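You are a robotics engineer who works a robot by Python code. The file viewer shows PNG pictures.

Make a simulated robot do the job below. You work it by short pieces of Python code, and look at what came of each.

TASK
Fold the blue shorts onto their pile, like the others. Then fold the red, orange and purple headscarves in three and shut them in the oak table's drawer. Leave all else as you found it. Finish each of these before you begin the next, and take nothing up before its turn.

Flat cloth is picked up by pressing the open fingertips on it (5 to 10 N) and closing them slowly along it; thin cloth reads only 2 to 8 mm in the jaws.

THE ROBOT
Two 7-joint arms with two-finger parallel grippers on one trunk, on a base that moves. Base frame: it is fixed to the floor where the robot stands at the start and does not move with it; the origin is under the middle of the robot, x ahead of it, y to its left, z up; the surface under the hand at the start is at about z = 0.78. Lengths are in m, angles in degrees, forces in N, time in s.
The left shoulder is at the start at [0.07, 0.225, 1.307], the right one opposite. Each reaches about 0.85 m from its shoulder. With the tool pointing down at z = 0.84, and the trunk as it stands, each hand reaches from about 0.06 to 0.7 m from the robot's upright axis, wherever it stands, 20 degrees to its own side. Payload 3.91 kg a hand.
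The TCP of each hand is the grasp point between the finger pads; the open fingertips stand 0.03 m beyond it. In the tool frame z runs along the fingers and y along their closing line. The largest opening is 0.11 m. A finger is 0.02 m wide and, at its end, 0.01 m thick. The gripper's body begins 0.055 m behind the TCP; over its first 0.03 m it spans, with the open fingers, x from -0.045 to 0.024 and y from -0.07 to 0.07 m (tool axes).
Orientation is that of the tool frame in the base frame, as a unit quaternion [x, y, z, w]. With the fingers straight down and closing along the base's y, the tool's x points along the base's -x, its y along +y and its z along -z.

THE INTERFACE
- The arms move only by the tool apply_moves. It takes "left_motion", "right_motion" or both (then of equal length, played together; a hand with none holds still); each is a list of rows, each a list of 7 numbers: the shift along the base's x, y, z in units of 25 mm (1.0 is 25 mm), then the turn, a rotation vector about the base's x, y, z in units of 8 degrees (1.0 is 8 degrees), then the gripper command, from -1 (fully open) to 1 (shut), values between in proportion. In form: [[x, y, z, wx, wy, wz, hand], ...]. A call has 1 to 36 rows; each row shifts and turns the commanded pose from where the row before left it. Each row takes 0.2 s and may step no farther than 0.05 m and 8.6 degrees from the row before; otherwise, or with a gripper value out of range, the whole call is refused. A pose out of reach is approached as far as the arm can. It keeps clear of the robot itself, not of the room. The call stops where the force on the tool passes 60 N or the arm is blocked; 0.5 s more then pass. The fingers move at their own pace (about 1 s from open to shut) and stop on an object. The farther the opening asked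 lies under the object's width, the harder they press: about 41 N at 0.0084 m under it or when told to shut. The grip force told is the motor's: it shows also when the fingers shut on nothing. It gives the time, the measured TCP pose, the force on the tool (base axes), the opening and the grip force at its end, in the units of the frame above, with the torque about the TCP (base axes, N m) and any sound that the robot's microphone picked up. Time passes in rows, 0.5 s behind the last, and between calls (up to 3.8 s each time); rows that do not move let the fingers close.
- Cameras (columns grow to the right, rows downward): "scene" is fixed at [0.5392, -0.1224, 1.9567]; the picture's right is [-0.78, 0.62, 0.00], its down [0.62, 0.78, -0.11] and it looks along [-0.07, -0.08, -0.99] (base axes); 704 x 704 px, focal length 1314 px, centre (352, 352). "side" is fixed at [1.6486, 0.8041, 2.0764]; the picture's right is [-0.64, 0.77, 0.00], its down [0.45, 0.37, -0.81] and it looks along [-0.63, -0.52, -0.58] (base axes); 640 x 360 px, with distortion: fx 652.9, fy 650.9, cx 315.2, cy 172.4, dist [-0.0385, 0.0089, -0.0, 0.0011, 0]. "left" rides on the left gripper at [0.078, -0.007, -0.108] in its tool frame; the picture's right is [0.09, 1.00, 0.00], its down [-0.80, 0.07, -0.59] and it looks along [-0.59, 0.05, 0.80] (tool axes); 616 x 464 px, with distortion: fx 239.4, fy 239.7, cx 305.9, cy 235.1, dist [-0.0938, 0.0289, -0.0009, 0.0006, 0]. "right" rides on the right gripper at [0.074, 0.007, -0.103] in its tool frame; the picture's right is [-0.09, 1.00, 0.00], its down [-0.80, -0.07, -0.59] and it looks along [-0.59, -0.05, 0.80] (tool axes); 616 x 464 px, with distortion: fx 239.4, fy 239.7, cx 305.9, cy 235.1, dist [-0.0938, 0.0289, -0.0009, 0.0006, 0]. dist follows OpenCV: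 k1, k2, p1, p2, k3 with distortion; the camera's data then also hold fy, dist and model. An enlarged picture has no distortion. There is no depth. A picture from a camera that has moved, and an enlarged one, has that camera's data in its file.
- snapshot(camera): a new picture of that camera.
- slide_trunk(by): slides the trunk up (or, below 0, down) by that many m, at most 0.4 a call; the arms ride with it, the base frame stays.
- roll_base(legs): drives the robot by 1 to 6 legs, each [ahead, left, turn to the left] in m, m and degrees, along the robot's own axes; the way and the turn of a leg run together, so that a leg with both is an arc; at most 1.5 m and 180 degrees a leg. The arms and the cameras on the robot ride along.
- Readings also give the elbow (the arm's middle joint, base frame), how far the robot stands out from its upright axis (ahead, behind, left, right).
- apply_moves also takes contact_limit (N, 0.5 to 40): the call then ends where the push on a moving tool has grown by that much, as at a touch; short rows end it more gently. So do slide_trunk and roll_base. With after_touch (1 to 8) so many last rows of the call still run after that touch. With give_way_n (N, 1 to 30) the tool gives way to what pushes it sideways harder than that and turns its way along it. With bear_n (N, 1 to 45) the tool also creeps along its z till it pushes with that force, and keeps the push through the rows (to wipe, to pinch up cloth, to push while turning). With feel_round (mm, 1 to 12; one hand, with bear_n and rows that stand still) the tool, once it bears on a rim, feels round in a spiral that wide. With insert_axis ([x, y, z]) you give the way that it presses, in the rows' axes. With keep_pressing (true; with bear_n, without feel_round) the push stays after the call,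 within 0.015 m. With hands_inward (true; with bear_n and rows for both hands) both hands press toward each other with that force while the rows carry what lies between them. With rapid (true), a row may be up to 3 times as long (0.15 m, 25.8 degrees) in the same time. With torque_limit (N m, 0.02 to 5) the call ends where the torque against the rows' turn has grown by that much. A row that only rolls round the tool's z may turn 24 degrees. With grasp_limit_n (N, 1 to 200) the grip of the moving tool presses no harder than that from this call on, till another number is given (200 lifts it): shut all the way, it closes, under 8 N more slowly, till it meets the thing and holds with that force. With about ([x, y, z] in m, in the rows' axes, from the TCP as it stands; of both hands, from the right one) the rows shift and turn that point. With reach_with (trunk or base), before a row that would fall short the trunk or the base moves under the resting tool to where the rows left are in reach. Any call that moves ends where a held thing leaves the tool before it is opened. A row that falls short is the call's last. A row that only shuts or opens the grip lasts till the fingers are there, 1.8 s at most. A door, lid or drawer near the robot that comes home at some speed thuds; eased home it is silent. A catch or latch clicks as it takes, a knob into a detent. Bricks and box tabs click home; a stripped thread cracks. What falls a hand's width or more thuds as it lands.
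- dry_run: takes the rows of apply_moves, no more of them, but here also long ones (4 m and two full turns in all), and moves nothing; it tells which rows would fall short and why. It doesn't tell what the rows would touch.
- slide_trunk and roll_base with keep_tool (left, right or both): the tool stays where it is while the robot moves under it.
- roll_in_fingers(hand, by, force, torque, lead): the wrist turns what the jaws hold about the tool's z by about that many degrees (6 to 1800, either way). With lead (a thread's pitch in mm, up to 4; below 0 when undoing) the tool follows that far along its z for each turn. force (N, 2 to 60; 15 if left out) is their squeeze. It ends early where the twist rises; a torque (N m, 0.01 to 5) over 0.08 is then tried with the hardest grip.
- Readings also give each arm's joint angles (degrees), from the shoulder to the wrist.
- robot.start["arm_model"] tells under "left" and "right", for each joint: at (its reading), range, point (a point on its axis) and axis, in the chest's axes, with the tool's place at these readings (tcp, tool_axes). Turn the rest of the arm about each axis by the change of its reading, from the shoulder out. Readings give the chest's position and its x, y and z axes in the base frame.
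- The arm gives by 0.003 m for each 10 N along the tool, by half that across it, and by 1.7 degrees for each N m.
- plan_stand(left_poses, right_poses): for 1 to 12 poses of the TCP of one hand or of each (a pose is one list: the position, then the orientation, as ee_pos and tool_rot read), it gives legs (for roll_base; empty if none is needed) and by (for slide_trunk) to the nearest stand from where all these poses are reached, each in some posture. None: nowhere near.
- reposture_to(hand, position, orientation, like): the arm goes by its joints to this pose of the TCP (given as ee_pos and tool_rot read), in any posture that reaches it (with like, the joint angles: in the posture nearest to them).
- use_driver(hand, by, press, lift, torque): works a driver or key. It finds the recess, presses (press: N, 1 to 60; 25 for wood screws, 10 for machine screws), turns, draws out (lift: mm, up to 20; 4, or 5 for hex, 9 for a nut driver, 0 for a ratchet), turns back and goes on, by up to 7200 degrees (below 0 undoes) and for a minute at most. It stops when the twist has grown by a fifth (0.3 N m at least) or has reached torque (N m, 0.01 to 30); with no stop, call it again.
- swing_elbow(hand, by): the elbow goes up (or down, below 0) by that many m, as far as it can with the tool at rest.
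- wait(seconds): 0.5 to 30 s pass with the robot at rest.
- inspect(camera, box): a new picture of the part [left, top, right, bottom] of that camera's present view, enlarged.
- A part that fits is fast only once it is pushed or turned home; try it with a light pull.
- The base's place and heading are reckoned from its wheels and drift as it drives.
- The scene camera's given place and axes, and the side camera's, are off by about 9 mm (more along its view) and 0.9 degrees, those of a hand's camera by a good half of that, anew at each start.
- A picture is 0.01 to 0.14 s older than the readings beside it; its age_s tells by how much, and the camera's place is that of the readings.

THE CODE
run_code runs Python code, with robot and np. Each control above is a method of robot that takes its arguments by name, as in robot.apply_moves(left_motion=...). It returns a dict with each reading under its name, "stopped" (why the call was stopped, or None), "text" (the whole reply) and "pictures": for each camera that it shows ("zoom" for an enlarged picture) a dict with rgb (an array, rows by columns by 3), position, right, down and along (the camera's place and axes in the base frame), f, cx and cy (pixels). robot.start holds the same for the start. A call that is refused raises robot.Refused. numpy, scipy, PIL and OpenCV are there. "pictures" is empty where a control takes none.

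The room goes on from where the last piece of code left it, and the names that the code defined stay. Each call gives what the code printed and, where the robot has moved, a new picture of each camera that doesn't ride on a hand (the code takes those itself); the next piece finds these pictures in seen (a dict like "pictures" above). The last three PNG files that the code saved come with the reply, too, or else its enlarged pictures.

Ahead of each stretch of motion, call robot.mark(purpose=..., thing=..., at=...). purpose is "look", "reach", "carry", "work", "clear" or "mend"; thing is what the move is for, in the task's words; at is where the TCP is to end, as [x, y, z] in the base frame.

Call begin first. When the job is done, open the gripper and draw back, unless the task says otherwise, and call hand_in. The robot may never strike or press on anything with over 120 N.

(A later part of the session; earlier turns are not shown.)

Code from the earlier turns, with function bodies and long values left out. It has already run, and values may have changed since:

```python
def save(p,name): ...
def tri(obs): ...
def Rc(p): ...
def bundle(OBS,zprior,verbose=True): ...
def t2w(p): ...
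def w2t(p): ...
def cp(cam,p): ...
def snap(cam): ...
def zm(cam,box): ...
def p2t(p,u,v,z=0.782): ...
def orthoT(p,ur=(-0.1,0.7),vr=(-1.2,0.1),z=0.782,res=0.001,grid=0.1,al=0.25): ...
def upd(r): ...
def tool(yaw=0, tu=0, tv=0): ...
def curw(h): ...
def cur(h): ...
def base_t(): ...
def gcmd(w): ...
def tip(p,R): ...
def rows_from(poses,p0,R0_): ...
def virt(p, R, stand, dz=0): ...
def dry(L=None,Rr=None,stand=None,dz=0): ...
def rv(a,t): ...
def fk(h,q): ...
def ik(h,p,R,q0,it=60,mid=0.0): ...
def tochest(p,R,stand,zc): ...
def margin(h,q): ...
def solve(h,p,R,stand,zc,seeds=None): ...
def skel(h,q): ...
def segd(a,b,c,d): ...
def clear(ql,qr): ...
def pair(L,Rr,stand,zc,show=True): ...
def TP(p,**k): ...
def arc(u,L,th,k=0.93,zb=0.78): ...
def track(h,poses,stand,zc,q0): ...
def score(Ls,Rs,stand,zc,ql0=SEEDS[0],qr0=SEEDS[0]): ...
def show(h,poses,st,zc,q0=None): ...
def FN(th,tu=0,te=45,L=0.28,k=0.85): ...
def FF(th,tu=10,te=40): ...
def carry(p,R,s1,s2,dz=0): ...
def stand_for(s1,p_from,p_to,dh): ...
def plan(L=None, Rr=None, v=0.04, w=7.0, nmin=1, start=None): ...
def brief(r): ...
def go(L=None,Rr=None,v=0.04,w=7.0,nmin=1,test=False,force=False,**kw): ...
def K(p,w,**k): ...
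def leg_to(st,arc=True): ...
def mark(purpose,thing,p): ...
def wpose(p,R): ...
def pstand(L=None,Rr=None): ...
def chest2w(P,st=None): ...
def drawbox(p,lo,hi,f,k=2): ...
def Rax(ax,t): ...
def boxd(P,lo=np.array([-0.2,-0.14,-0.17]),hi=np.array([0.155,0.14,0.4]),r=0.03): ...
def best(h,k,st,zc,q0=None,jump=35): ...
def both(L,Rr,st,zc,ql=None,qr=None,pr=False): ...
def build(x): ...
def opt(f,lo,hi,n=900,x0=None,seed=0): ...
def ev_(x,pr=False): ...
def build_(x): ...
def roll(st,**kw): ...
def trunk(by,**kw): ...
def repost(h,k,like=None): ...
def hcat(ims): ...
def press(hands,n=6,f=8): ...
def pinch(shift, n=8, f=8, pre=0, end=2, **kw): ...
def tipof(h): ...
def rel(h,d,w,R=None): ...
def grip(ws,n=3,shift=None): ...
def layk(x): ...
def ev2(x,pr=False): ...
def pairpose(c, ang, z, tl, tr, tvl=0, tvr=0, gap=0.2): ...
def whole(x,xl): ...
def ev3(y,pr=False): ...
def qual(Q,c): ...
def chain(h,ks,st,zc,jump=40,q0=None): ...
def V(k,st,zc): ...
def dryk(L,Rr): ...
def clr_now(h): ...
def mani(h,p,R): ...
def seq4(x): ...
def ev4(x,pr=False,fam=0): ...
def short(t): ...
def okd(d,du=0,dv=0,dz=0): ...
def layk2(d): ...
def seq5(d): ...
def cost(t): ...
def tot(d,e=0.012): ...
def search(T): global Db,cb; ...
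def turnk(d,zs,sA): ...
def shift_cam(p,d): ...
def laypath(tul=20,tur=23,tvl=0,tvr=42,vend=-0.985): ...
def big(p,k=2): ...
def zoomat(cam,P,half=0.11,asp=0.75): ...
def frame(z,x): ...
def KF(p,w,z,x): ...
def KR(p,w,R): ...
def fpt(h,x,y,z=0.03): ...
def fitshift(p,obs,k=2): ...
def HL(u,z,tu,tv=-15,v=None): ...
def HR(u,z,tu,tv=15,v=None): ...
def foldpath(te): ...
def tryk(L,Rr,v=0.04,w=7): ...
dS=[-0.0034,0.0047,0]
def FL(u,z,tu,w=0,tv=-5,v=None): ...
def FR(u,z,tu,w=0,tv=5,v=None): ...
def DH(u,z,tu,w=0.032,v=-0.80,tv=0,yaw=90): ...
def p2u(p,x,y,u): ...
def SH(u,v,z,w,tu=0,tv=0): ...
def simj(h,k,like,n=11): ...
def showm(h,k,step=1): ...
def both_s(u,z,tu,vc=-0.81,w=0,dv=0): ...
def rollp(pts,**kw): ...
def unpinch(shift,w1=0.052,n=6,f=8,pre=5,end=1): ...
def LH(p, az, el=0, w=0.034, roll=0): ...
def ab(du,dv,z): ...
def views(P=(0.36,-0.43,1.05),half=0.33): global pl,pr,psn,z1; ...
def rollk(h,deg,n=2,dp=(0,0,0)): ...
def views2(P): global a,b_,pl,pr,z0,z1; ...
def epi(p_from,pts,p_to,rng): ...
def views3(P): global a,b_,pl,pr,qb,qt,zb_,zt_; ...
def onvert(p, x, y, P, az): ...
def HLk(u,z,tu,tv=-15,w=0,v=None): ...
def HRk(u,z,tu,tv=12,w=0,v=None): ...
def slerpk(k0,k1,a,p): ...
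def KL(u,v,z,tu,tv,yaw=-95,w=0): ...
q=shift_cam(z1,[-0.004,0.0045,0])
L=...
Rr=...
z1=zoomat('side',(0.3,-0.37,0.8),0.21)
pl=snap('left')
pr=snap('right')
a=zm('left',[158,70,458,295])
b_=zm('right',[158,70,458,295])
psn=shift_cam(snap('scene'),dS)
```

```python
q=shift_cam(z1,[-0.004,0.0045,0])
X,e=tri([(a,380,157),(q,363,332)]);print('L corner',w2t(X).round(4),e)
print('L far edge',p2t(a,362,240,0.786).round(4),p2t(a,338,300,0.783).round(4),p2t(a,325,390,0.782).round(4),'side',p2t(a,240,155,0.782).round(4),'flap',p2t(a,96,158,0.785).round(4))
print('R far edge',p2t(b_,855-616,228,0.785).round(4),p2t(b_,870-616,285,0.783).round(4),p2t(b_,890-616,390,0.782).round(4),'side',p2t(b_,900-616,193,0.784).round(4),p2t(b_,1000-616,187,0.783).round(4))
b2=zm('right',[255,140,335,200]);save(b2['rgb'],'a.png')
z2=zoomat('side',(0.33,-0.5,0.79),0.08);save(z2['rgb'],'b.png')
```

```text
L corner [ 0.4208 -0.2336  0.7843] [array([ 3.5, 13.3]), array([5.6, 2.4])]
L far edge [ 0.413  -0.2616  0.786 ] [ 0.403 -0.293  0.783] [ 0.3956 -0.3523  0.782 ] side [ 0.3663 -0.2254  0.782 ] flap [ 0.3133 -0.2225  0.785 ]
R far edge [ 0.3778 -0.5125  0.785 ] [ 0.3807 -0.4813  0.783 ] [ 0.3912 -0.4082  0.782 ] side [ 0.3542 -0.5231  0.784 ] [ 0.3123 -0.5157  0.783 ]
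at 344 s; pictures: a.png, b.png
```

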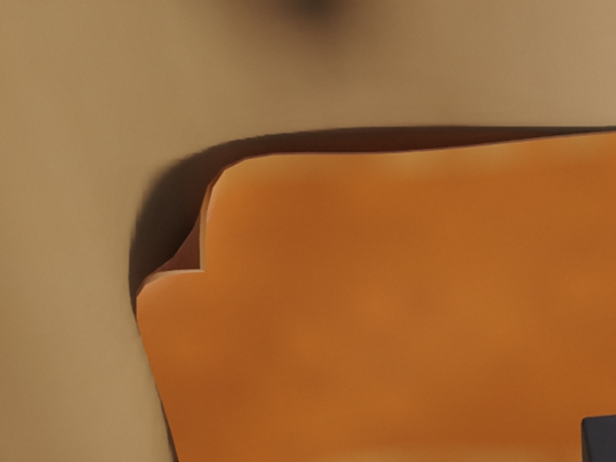

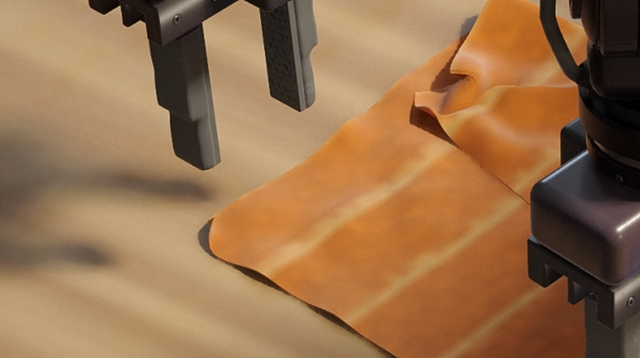

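```python
av=np.array([0.990,-0.139,0])
cL=np.array([0.4155,-0.252,0])-0.028*av;cR=np.array([0.379,-0.503,0])-0.028*av
mark('reach','orange headscarf',(cR[0]-0.017,cR[1],0.812))
r=go([KL(cL[0],cL[1],0.80,0,0,yaw=-98,w=0.045),KL(cL[0],cL[1],0.786,0,0,yaw=-98,w=0.045)],[KL(cR[0],cR[1],0.80,0,0,yaw=82,w=0.045),KL(cR[0],cR[1],0.786,0,0,yaw=82,w=0.045)],v=0.02)
if r is not None:
    r=pinch({'left':-0.018*av,'right':-0.018*av},n=9,pre=5,end=2,f=10)
a=zm('left',[208,130,408,280]); b_=zm('right',[208,130,408,280])
save(np.concatenate([a['rgb'],b_['rgb']],1),'a.png')
z1=zoomat('side',(0.3,-0.37,0.8),0.21);save(z1['rgb'],'b.png')
```

```text
t 344.9 stopped: None
  left tip [ 0.3878 -0.248   0.7856] z [-0.  0. -1.] y [ 0.99 -0.14 -0.  ] F [2.0, -1.0, 2.3] w 0.0452 gf 0.1 q [83.8, 13.4, -113.5, 59.5, -65.3, 6.8, 40.8]
  right tip [ 0.3513 -0.4989  0.7868] z [-0. -0. -1.] y [-0.99  0.13  0.  ] F [0.1, 0.4, -0.8] w 0.0445 gf 0.0 q [78.3, 25.2, -101.4, 72.4, -71.1, -5.4, 55.1]
  base [-0.181 -0.359  0.025] chest z 1.2385
   left joints allow a turn about the tool's z of : [230.0, -150.0]
   right joints allow a turn about the tool's z of : [120.0, -250.0]
t 348.3 stopped: None
  left tip [ 0.3719 -0.2469  0.7809] z [ 0. -0. -1.] y [ 0.99 -0.14  0.  ] F [5.3, -1.1, 9.3] w 0.0018 gf 41.0 q [83.3, 16.1, -112.8, 64.6, -64.7, 4.1, 42.6]
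  right tip [ 0.3361 -0.4967  0.7814] z [ 0.01  0.   -1.  ] y [-0.99  0.13 -0.01] F [3.3, 1.1, 10.6] w 0.0052 gf 4.2 q [77.1, 27.0, -101.1, 76.4, -70.3, -7.6, 56.9]
  base [-0.181 -0.359  0.025] chest z 1.2386
   left_mean force : [5.11, -1.08, 10.15]
   right_mean force : [3.27, 0.89, 8.84]
   left joints allow a turn about the tool's z of : [230.0, -140.0]
   right joints allow a turn about the tool's z of : [120.0, -250.0]
at 348 s; pictures: scene, side, a.png, b.png
```

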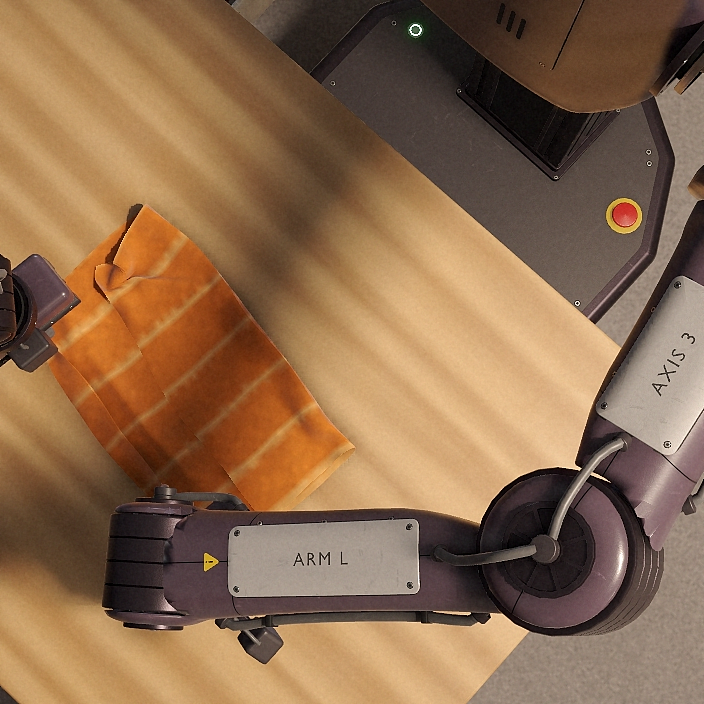

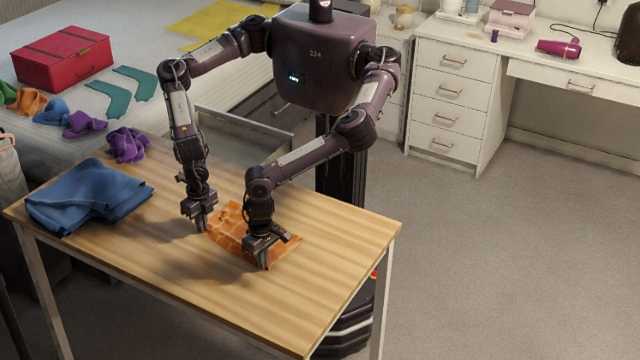

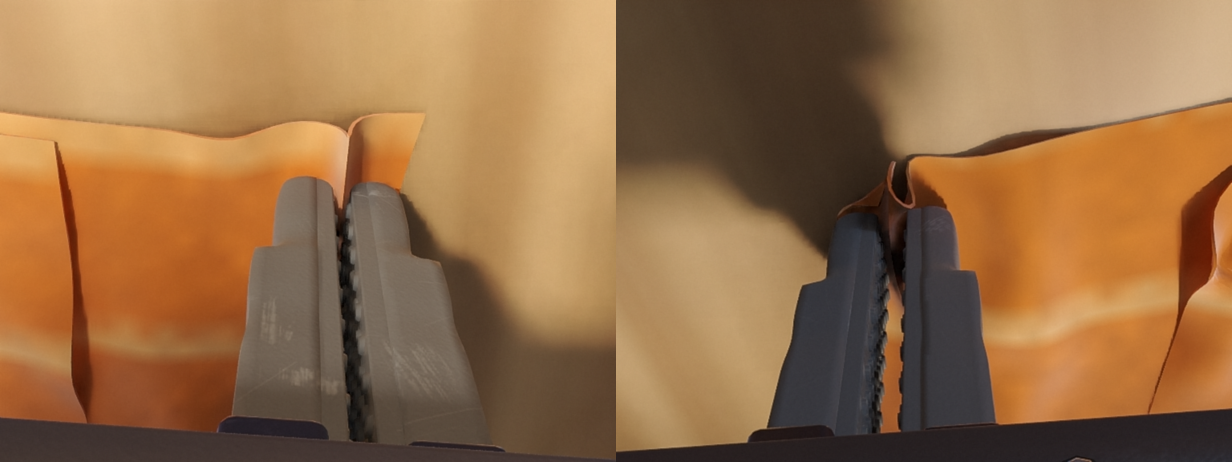

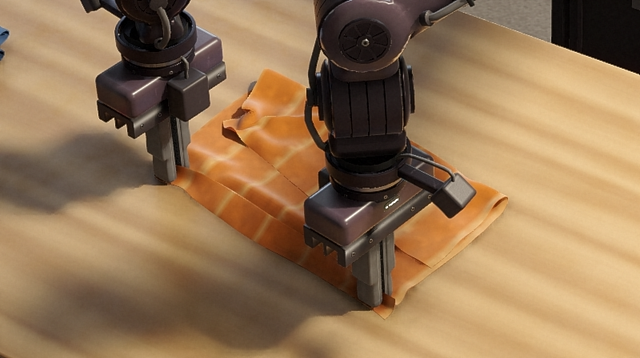

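```python
r=robot.snapshot(camera='scene');print([k for k in r if 'width' in k or 'finger' in k],r.get('right_width'),r.get('right_finger_force'))
psn=shift_cam(snap('scene'),dS)
save(orthoT(psn,(0.12,0.47),(-0.58,-0.12),0.785,0.0006,0.05),'c.png')
print('flap L',p2t(a,56,142,0.785).round(4),p2t(a,75,330,0.785).round(4),'flap R',p2t(b_,1150-616,410,0.785).round(4))
b2=zm('right',[208,130,408,280]);save(b2['rgb'],'a.png')
```

```text
[] None None
flap L [ 0.3205 -0.2246  0.785 ] [ 0.3135 -0.2681  0.785 ] flap R [ 0.2818 -0.4346  0.785 ]
at 348 s; pictures: c.png, a.png
```

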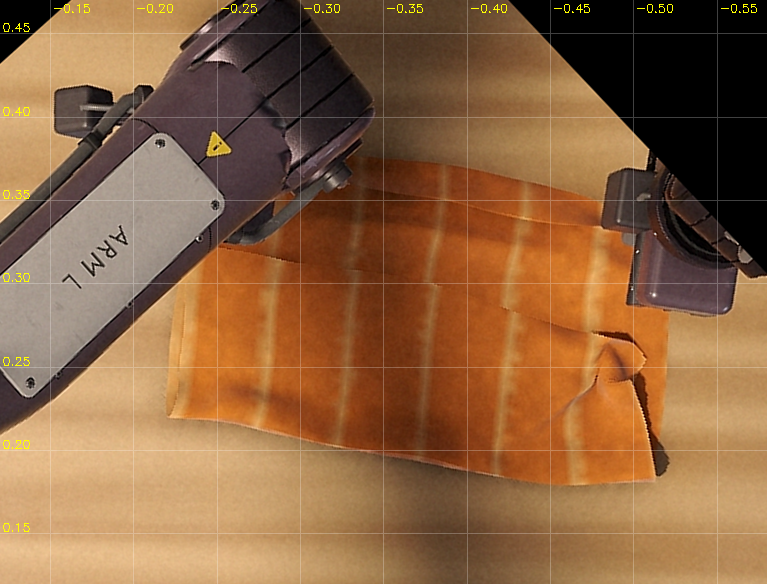

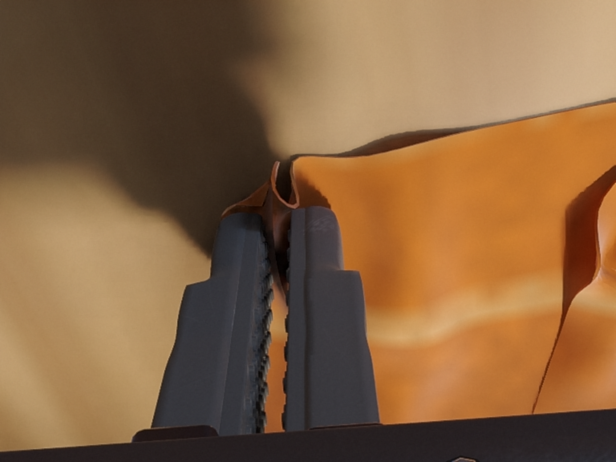

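```python
mark('work','orange headscarf',(0.336,-0.497,0.813))
r=grip({'left':0.0,'right':0.0},n=3,shift={'left':[0,0,0.003],'right':[0,0,0.003]})
b2=zm('right',[208,130,408,280]);save(b2['rgb'],'a.png')
print(gcmd(0.0))
```

```text
t 349.7 stopped: None
  left tip [ 0.37   -0.2456  0.781 ] z [-0.  0. -1.] y [ 0.99 -0.14 -0.  ] F [3.6, -1.0, 3.2] w 0.0018 gf 41.1 q [83.4, 16.5, -112.7, 65.3, -64.9, 3.9, 42.8]
  right tip [ 0.3349 -0.4967  0.7815] z [ 0. -0. -1.] y [-0.99  0.13 -0.  ] F [1.2, 1.3, 3.9] w 0.0021 gf 41.4 q [77.1, 26.8, -101.1, 76.4, -70.8, -7.6, 57.2]
  base [-0.181 -0.359  0.025] chest z 1.2385
   left joints allow a turn about the tool's z of : [230.0, -140.0]
   right joints allow a turn about the tool's z of : [120.0, -250.0]
1.0
at 350 s; pictures: scene, side, a.png
```

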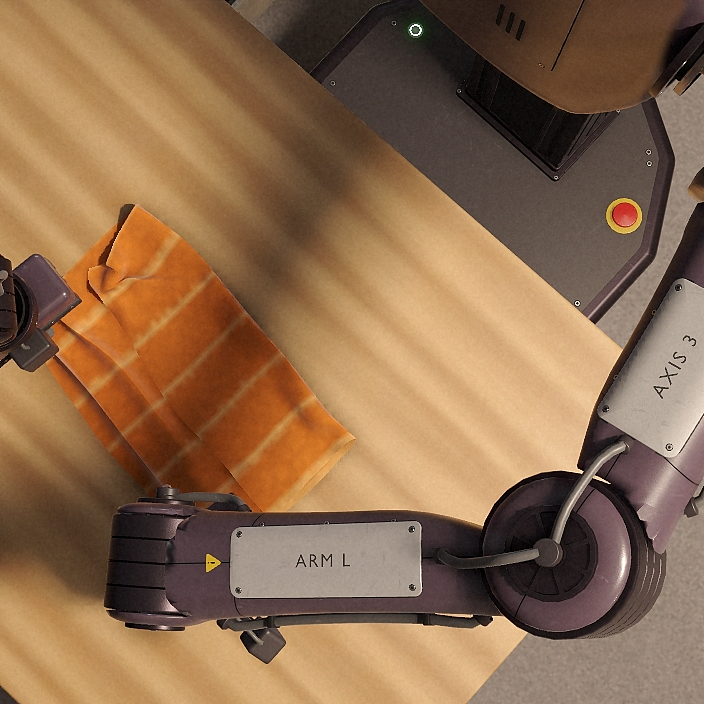

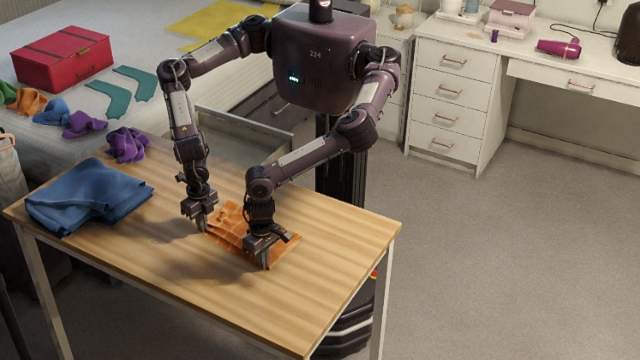

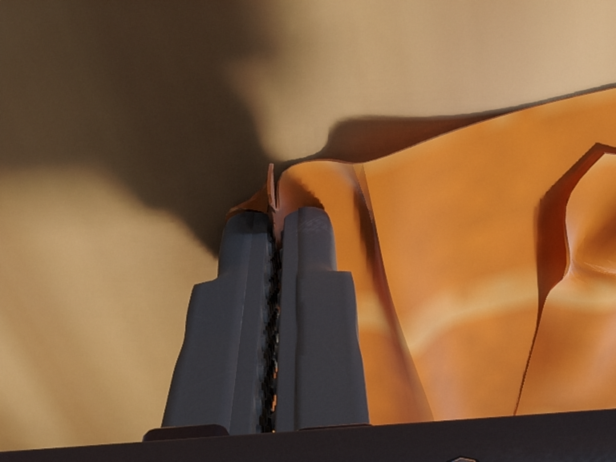

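```python
def KS(s0,d,z,lean,yaw,w=0,ang=-8):
    # tip d along the sheet's own axis from s0; fingers lean along that axis
    ax=np.array([np.cos(np.radians(ang)),np.sin(np.radians(ang)),0]);p=np.array([s0[0],s0[1],0])+d*ax
    return K([p[0],p[1],z],w,yaw=yaw,tu=lean*ax[0],tv=lean*ax[1])
sL=(0.370,-0.2456);sR=(0.335,-0.4967)
mark('work','orange headscarf',(0.205,-0.479,0.826))
L=[KS(sL,-0.010,0.815,6,-98),KS(sL,-0.042,0.841,18,-98),KS(sL,-0.080,0.831,31,-98),KS(sL,-0.098,0.801,40,-98)]
Rr=[KS(sR,-0.012,0.819,6,82),KS(sR,-0.048,0.849,18,82),KS(sR,-0.092,0.838,31,82),KS(sR,-0.112,0.805,40,82)]
r=go(L,Rr,v=0.015,w=4.5)
a=zm('left',[158,90,458,315]); b_=zm('right',[158,90,458,315])
save(np.concatenate([a['rgb'],b_['rgb']],1),'a.png')
z1=zoomat('side',(0.26,-0.36,0.8),0.2);save(z1['rgb'],'b.png')
psn=shift_cam(snap('scene'),dS)
save(orthoT(psn,(0.12,0.40),(-0.58,-0.15),0.79,0.0005,0.05),'c.png')
```

```text
t 353.4 stopped: None
  left tip [ 0.2724 -0.2316  0.8003] z [ 0.64 -0.08 -0.77] y [ 0.76 -0.11  0.64] F [1.5, -4.4, 3.7] w 0.0018 gf 41.0 q [82.5, 44.8, -129.3, 119.9, -16.3, -56.5, 35.4]
  right tip [ 0.2226 -0.4815  0.8019] z [ 0.64 -0.09 -0.77] y [-0.76  0.11 -0.64] F [0.1, 2.6, 1.4] w 0.0021 gf 41.5 q [72.7, 28.8, -116.1, 119.0, -75.8, -69.5, 103.5]
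  base [-0.181 -0.359  0.025] chest z 1.2353
   left joints allow a turn about the tool's z of : [230.0, -280.0]
   right joints allow a turn about the tool's z of : [290.0, -300.0]
at 353 s; pictures: scene, side, a.png, b.png, c.png
```

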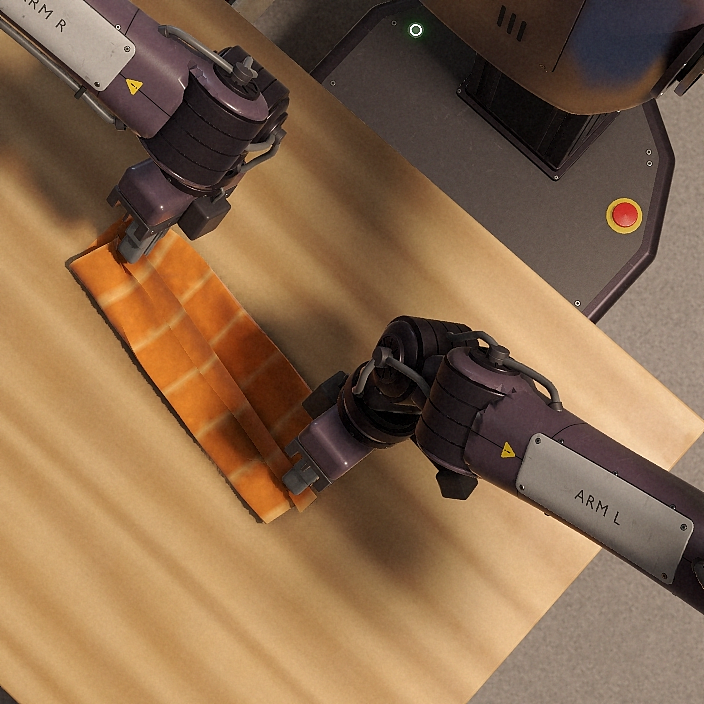

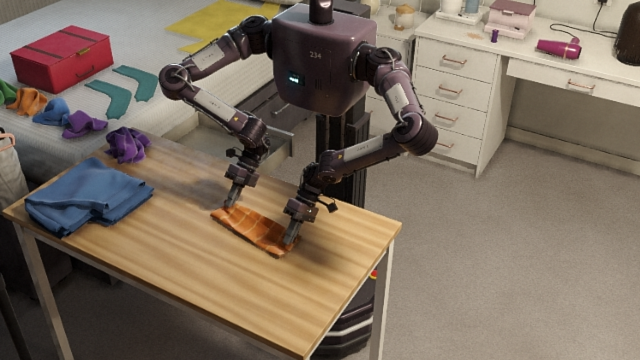

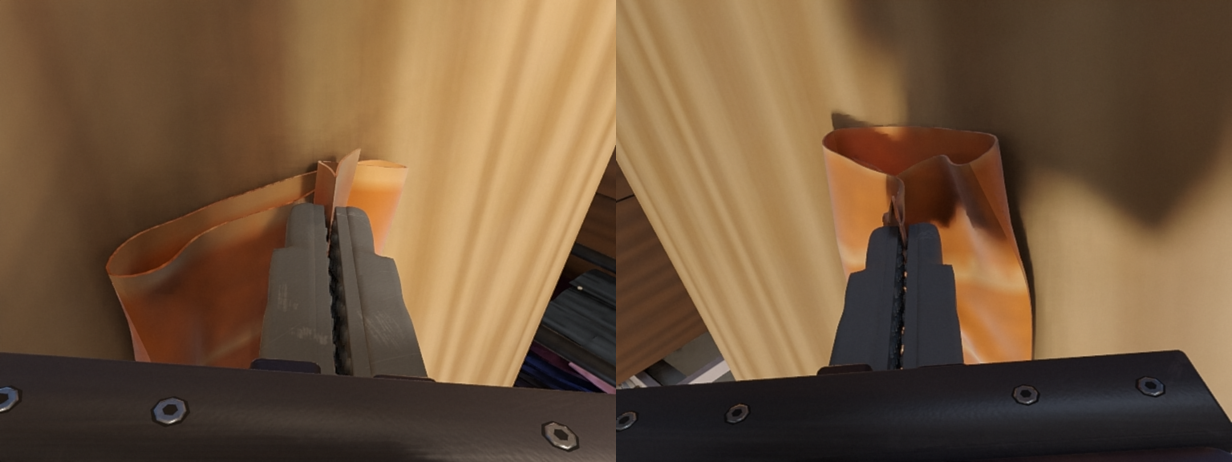

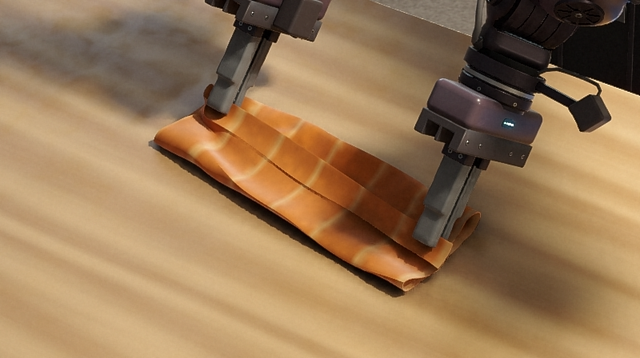

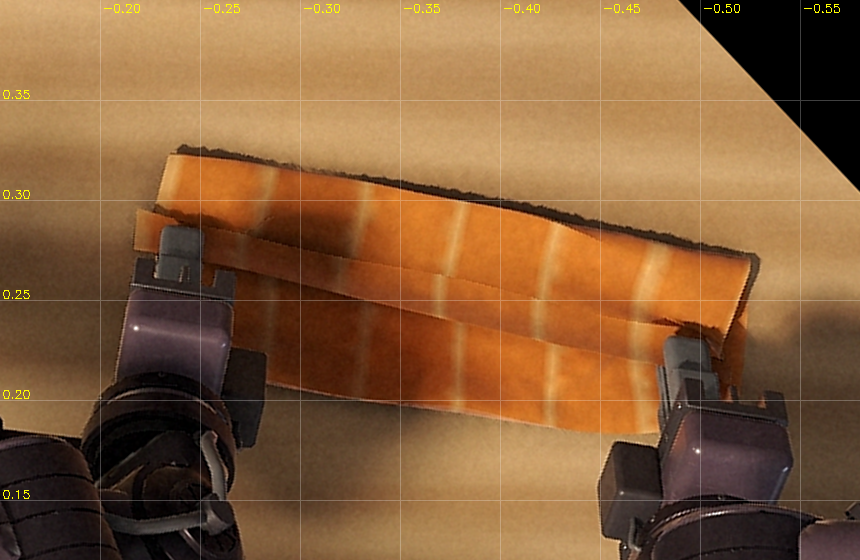

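```python
sL=(0.2715,-0.2425);sR=(0.2215,-0.4925)
mark('work','orange headscarf',(0.203,-0.49,0.828))
r=go([KS(sL,0,0.803,40,-98)],[KS(sR,0,0.805,40,82)],v=0.01,nmin=3)
mark('clear','orange headscarf',(0.18,-0.485,0.875))
r=grip({'left':0.024,'right':0.024},n=3,shift={'left':[0,0,0.009],'right':[0,0,0.009]})
L=[KS(sL,-0.008,0.817,38,-98,w=0.026),KS(sL,-0.024,0.845,28,-94,w=0.028)]
Rr=[KS(sR,-0.008,0.819,38,82,w=0.026),KS(sR,-0.024,0.847,28,78,w=0.028)]
r=go(L,Rr,v=0.014,w=5)
a=zm('left',[158,90,458,315]); b_=zm('right',[158,90,458,315])
save(np.concatenate([a['rgb'],b_['rgb']],1),'a.png')
z1=zoomat('side',(0.26,-0.36,0.8),0.2);save(z1['rgb'],'b.png')
psn=shift_cam(snap('scene'),dS)
save(orthoT(psn,(0.12,0.40),(-0.58,-0.15),0.79,0.0005,0.05),'c.png')
```

```text
t 354.3 stopped: None
  left tip [ 0.2718 -0.2426  0.8031] z [ 0.64 -0.1  -0.76] y [ 0.76 -0.11  0.65] F [0.6, -2.3, 2.9] w 0.0018 gf 40.8 q [78.8, 45.5, -124.7, 119.9, -17.0, -57.3, 33.0]
  right tip [ 0.2216 -0.4921  0.8047] z [ 0.64 -0.09 -0.77] y [-0.76  0.11 -0.64] F [1.7, 3.4, 1.1] w 0.0021 gf 40.5 q [74.8, 30.9, -118.3, 120.9, -72.4, -69.2, 101.2]
  base [-0.181 -0.359  0.025] chest z 1.2354
   left joints allow a turn about the tool's z of : [230.0, -280.0]
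   right joints allow a turn about the tool's z of : [290.0, -300.0]
t 355.5 stopped: None
  left tip [ 0.2721 -0.2426  0.8122] z [ 0.64 -0.1  -0.76] y [ 0.76 -0.11  0.64] F [0.9, -1.0, 2.3] w 0.0239 gf 0.1 q [78.9, 46.6, -122.7, 121.1, -20.2, -57.4, 34.3]
  right tip [ 0.2225 -0.4929  0.8136] z [ 0.64 -0.09 -0.77] y [-0.76  0.11 -0.64] F [2.8, -0.2, 0.9] w 0.0239 gf 0.0 q [74.5, 31.5, -116.1, 121.9, -76.3, -68.8, 103.2]
  base [-0.181 -0.359  0.025] chest z 1.2354
   left joints allow a turn about the tool's z of : [240.0, -280.0]
   right joints allow a turn about the tool's z of : [290.0, -300.0]
t 357.0 stopped: None
  left tip [ 0.2475 -0.2391  0.8444] z [ 0.46 -0.06 -0.88] y [ 0.88 -0.05  0.47] F [2.5, -1.7, 2.1] w 0.0278 gf 0.2 q [75.7, 46.2, -101.8, 123.9, -62.6, -46.1, 64.4]
  right tip [ 0.1968 -0.4882  0.8477] z [ 0.46 -0.06 -0.88] y [-0.86  0.19 -0.47] F [2.2, 0.0, 0.6] w 0.027 gf 0.1 q [83.5, 32.7, -112.2, 129.2, -81.8, -47.5, 111.9]
  base [-0.181 -0.359  0.025] chest z 1.2347
   left joints allow a turn about the tool's z of : [260.0, -120.0]
   right joints allow a turn about the tool's z of : [60.0, -300.0]
at 357 s; pictures: scene, side, a.png, b.png, c.png
```

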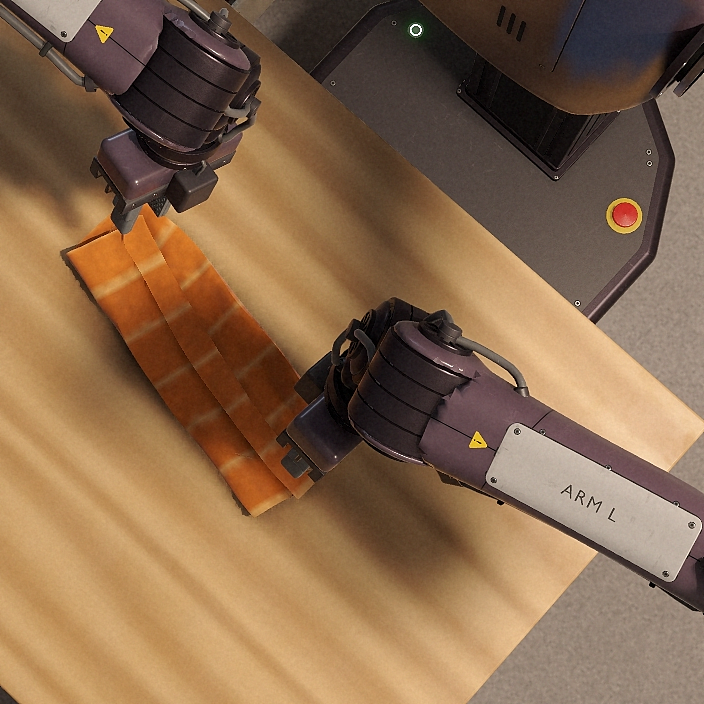

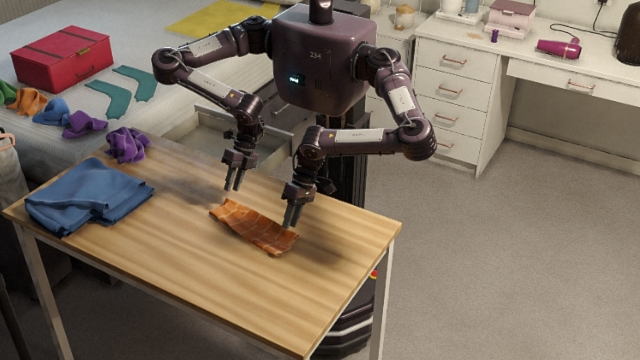

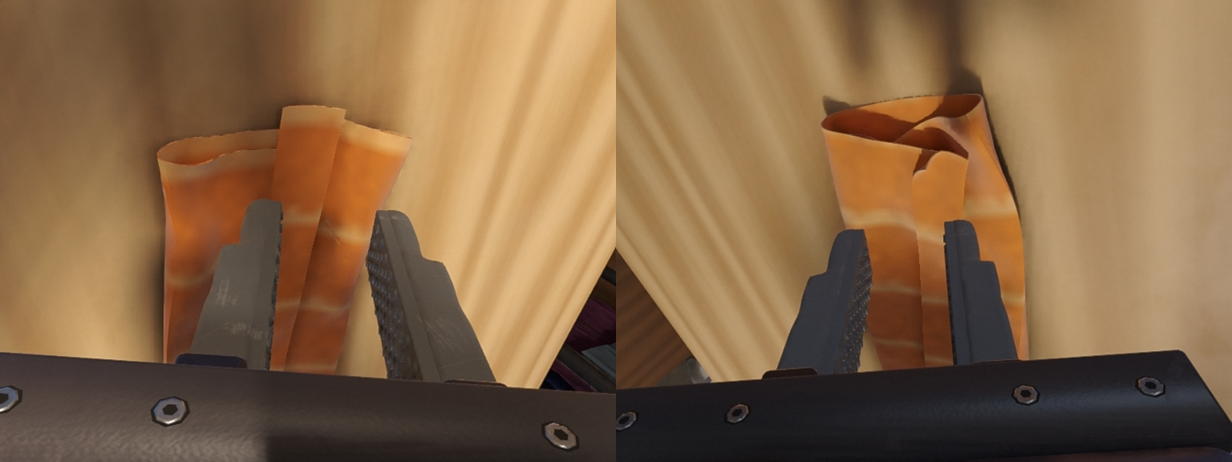

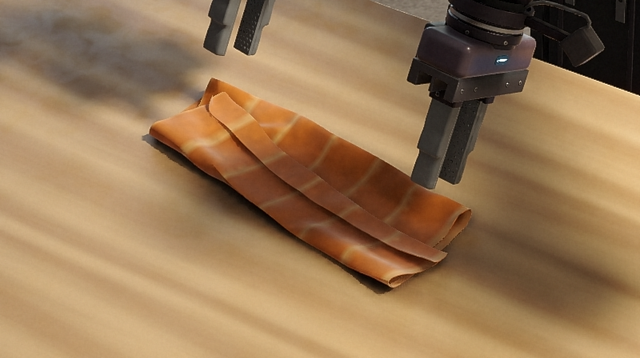

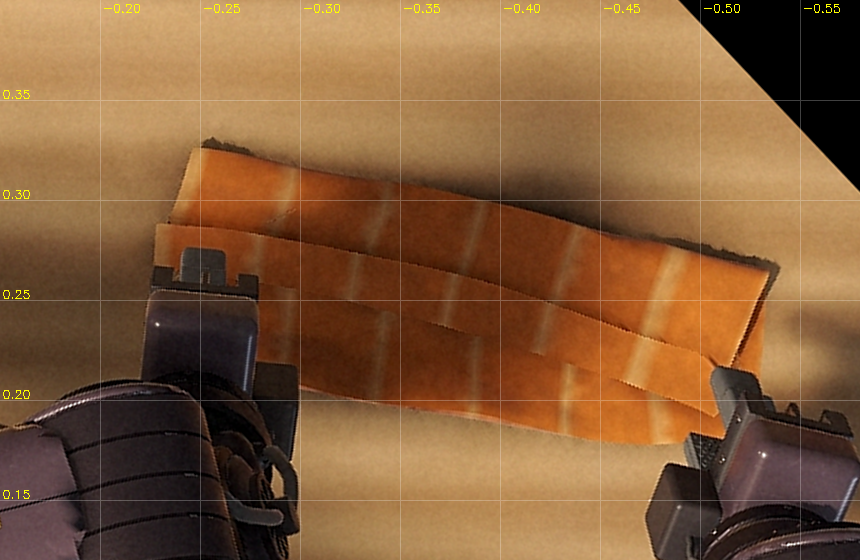

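```python
mark('mend','orange headscarf',(0.23,-0.48,0.814))
sL=(0.302,-0.272);sR=(0.255,-0.482);ax11=np.array([np.cos(np.radians(-11)),np.sin(np.radians(-11)),0])
L=[KS((0.295,-0.266),0,0.826,4,-100,w=0.004,ang=-11),KS(sL,0,0.788,-5,-101,w=0.0,ang=-11)]
Rr=[KS((0.249,-0.483),0,0.832,4,79,w=0.004,ang=-11),KS(sR,0,0.788,-5,79,w=0.0,ang=-11)]
r=go(L,Rr,v=0.016,w=6)
a=zm('left',[158,90,458,315]); b_=zm('right',[158,90,458,315])
save(np.concatenate([a['rgb'],b_['rgb']],1),'a.png')
```

```text
t 359.3 stopped: None
  left tip [ 0.3022 -0.2724  0.7886] z [-0.08  0.02 -1.  ] y [ 0.98 -0.19 -0.09] F [1.9, -1.2, 1.7] w 0.0 gf 31.3 q [80.3, 19.1, -104.6, 76.8, -73.8, -1.5, 47.0]
  right tip [ 0.255  -0.4823  0.7878] z [-0.09  0.01 -1.  ] y [-0.98  0.19  0.09] F [0.7, 2.5, -1.0] w 0.0 gf 29.9 q [83.7, 29.9, -110.5, 93.3, -68.2, -2.1, 74.3]
  base [-0.181 -0.359  0.025] chest z 1.2344
   left joints allow a turn about the tool's z of : [240.0, -130.0]
   right joints allow a turn about the tool's z of : [100.0, -260.0]
at 359 s; pictures: scene, side, a.png
```

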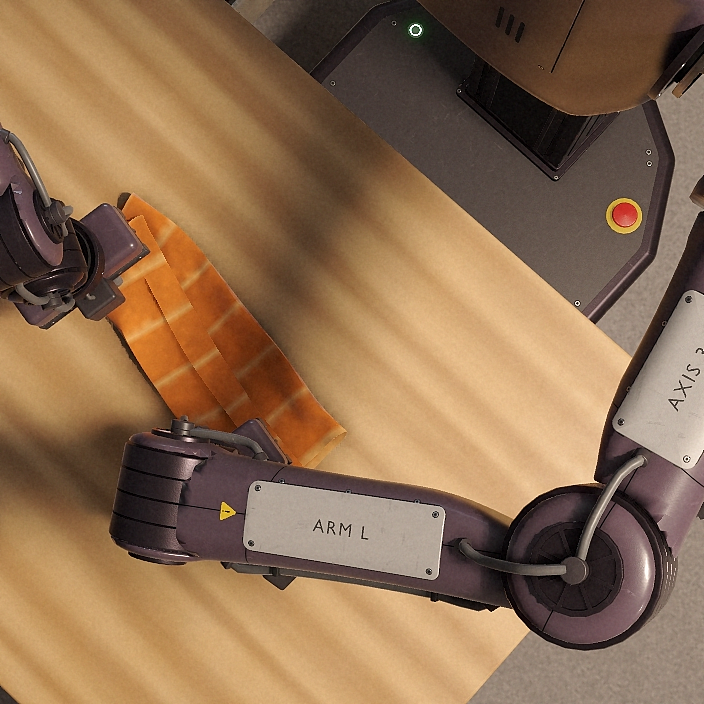

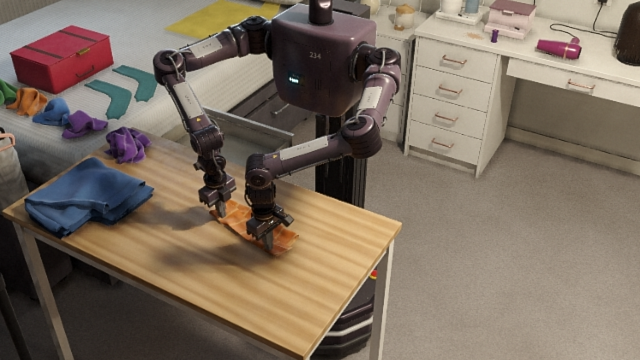

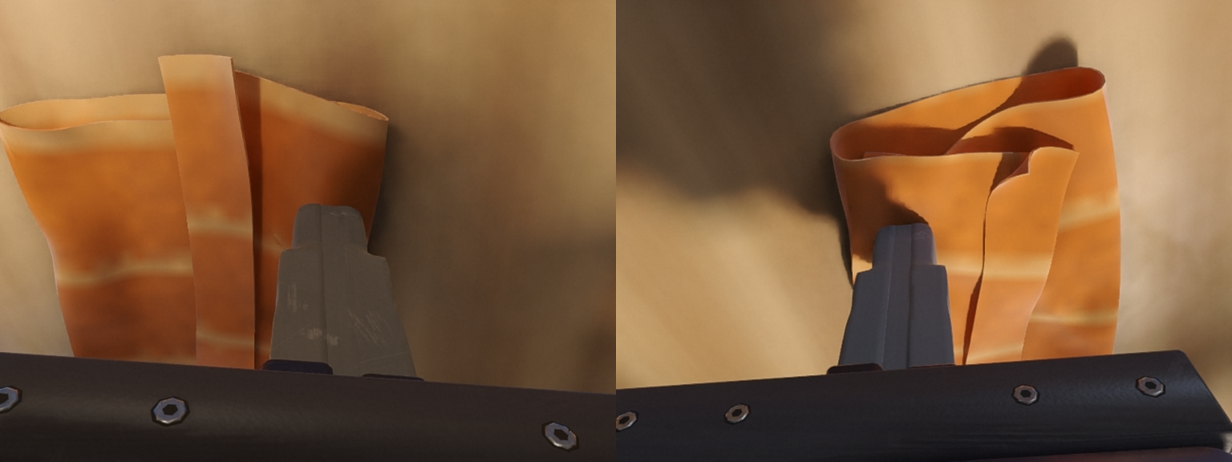

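```python
mark('mend','orange headscarf',(0.228,-0.476,0.814))
r=unpinch({'left':-0.031*ax11,'right':-0.031*ax11},w1=0.062,n=6,f=7,pre=4,end=2)
a=zm('left',[128,70,488,340]); b_=zm('right',[128,70,488,340])
save(np.concatenate([a['rgb'],b_['rgb']],1),'a.png')
z1=zoomat('side',(0.26,-0.37,0.8),0.2);save(z1['rgb'],'b.png')
```

```text
t 362.3 stopped: None
  left tip [ 0.2717 -0.2674  0.7844] z [-0.08  0.02 -1.  ] y [ 0.98 -0.19 -0.08] F [4.9, 0.3, 7.8] w 0.0619 gf 0.5 q [79.1, 22.9, -104.3, 84.9, -73.6, -5.1, 51.0]
  right tip [ 0.2253 -0.4762  0.7855] z [-0.08  0.01 -1.  ] y [-0.98  0.19  0.08] F [0.2, 2.1, 5.9] w 0.0616 gf 0.2 q [82.4, 31.5, -110.1, 99.6, -68.2, -6.1, 78.3]
  base [-0.181 -0.359  0.025] chest z 1.2344
   left_mean force : [5.04, 0.26, 7.23]
   right_mean force : [1.45, 1.85, 6.14]
   left joints allow a turn about the tool's z of : [240.0, -120.0]
   right joints allow a turn about the tool's z of : [100.0, -260.0]
at 362 s; pictures: scene, side, a.png, b.png
```

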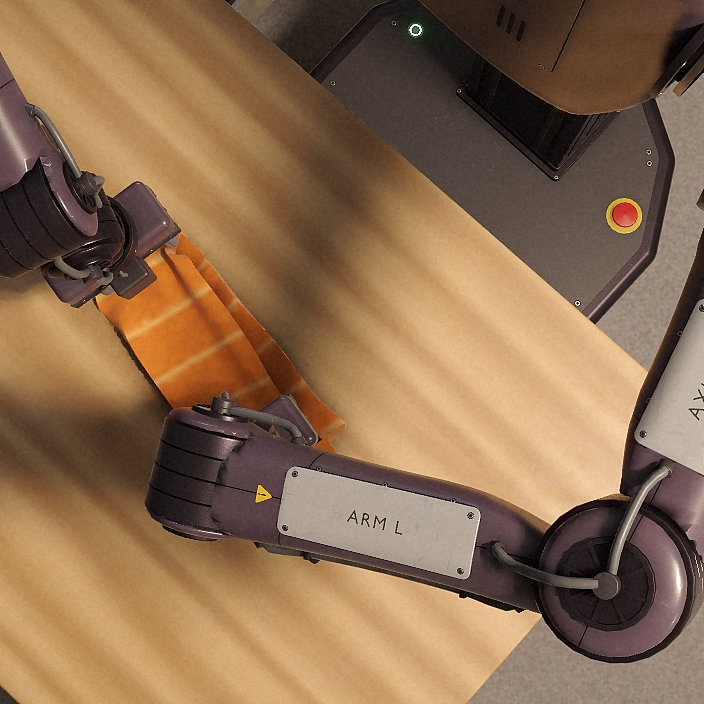

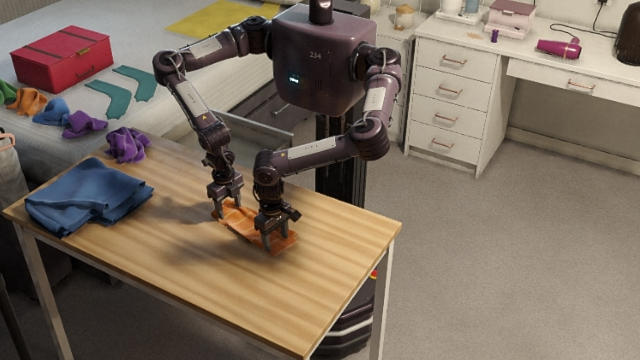

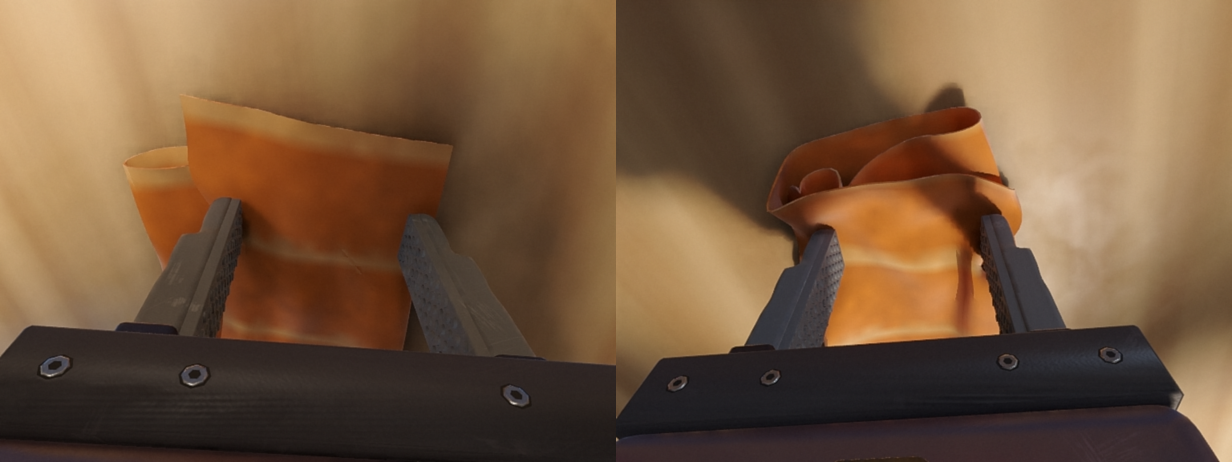

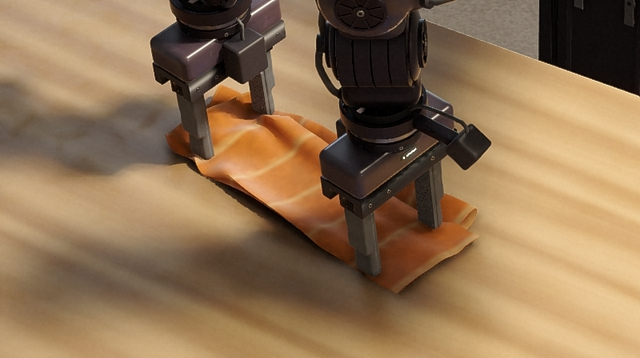

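```python
mark('reach','orange headscarf',(0.228,-0.476,0.865))
L=[KL(0.271,-0.268,0.815,-3,0,yaw=-99,w=0.06),KL(0.268,-0.272,0.84,0,0,yaw=-60,w=0.057),KL(0.264,-0.278,0.835,0,0,yaw=-10,w=0.055)]
Rr=[KL(0.225,-0.476,0.818,-3,0,yaw=81,w=0.06),KL(0.226,-0.482,0.843,0,0,yaw=120,w=0.057),KL(0.227,-0.482,0.838,0,0,yaw=170,w=0.055)]
r=go(L,Rr,v=0.02,w=8)
pl=snap('left');pr=snap('right')
a=zm('left',[128,50,488,320]); b_=zm('right',[128,50,488,320])
save(np.concatenate([a['rgb'],b_['rgb']],1),'a.png')
z1=zoomat('side',(0.26,-0.37,0.8),0.2);save(z1['rgb'],'b.png')
save(np.concatenate([orthoT(pl,(0.12,0.40),(-0.58,-0.18),0.789,0.0007,0.05),orthoT(pr,(0.12,0.40),(-0.58,-0.18),0.792,0.0007,0.05)],1),'c.png')
```

```text
t 365.9 stopped: None
  left tip [ 0.2632 -0.2778  0.8329] z [ 0. -0. -1.] y [ 0.18  0.98 -0.  ] F [2.1, 1.1, 2.3] w 0.0546 gf 0.0 q [85.2, 26.4, -103.9, 97.2, -74.2, -6.6, 150.1]
  right tip [ 0.2256 -0.4832  0.8353] z [-0.   -0.01 -1.  ] y [-0.18 -0.98  0.01] F [0.5, -0.3, -1.7] w 0.0556 gf 0.0 q [95.9, 32.1, -117.7, 109.9, -65.7, -3.6, -3.7]
  base [-0.181 -0.359  0.025] chest z 1.2349
   left joints allow a turn about the tool's z of : [340.0, -20.0]
   right joints allow a turn about the tool's z of : [180.0, -180.0]
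at 366 s; pictures: scene, side, a.png, b.png, c.png
```

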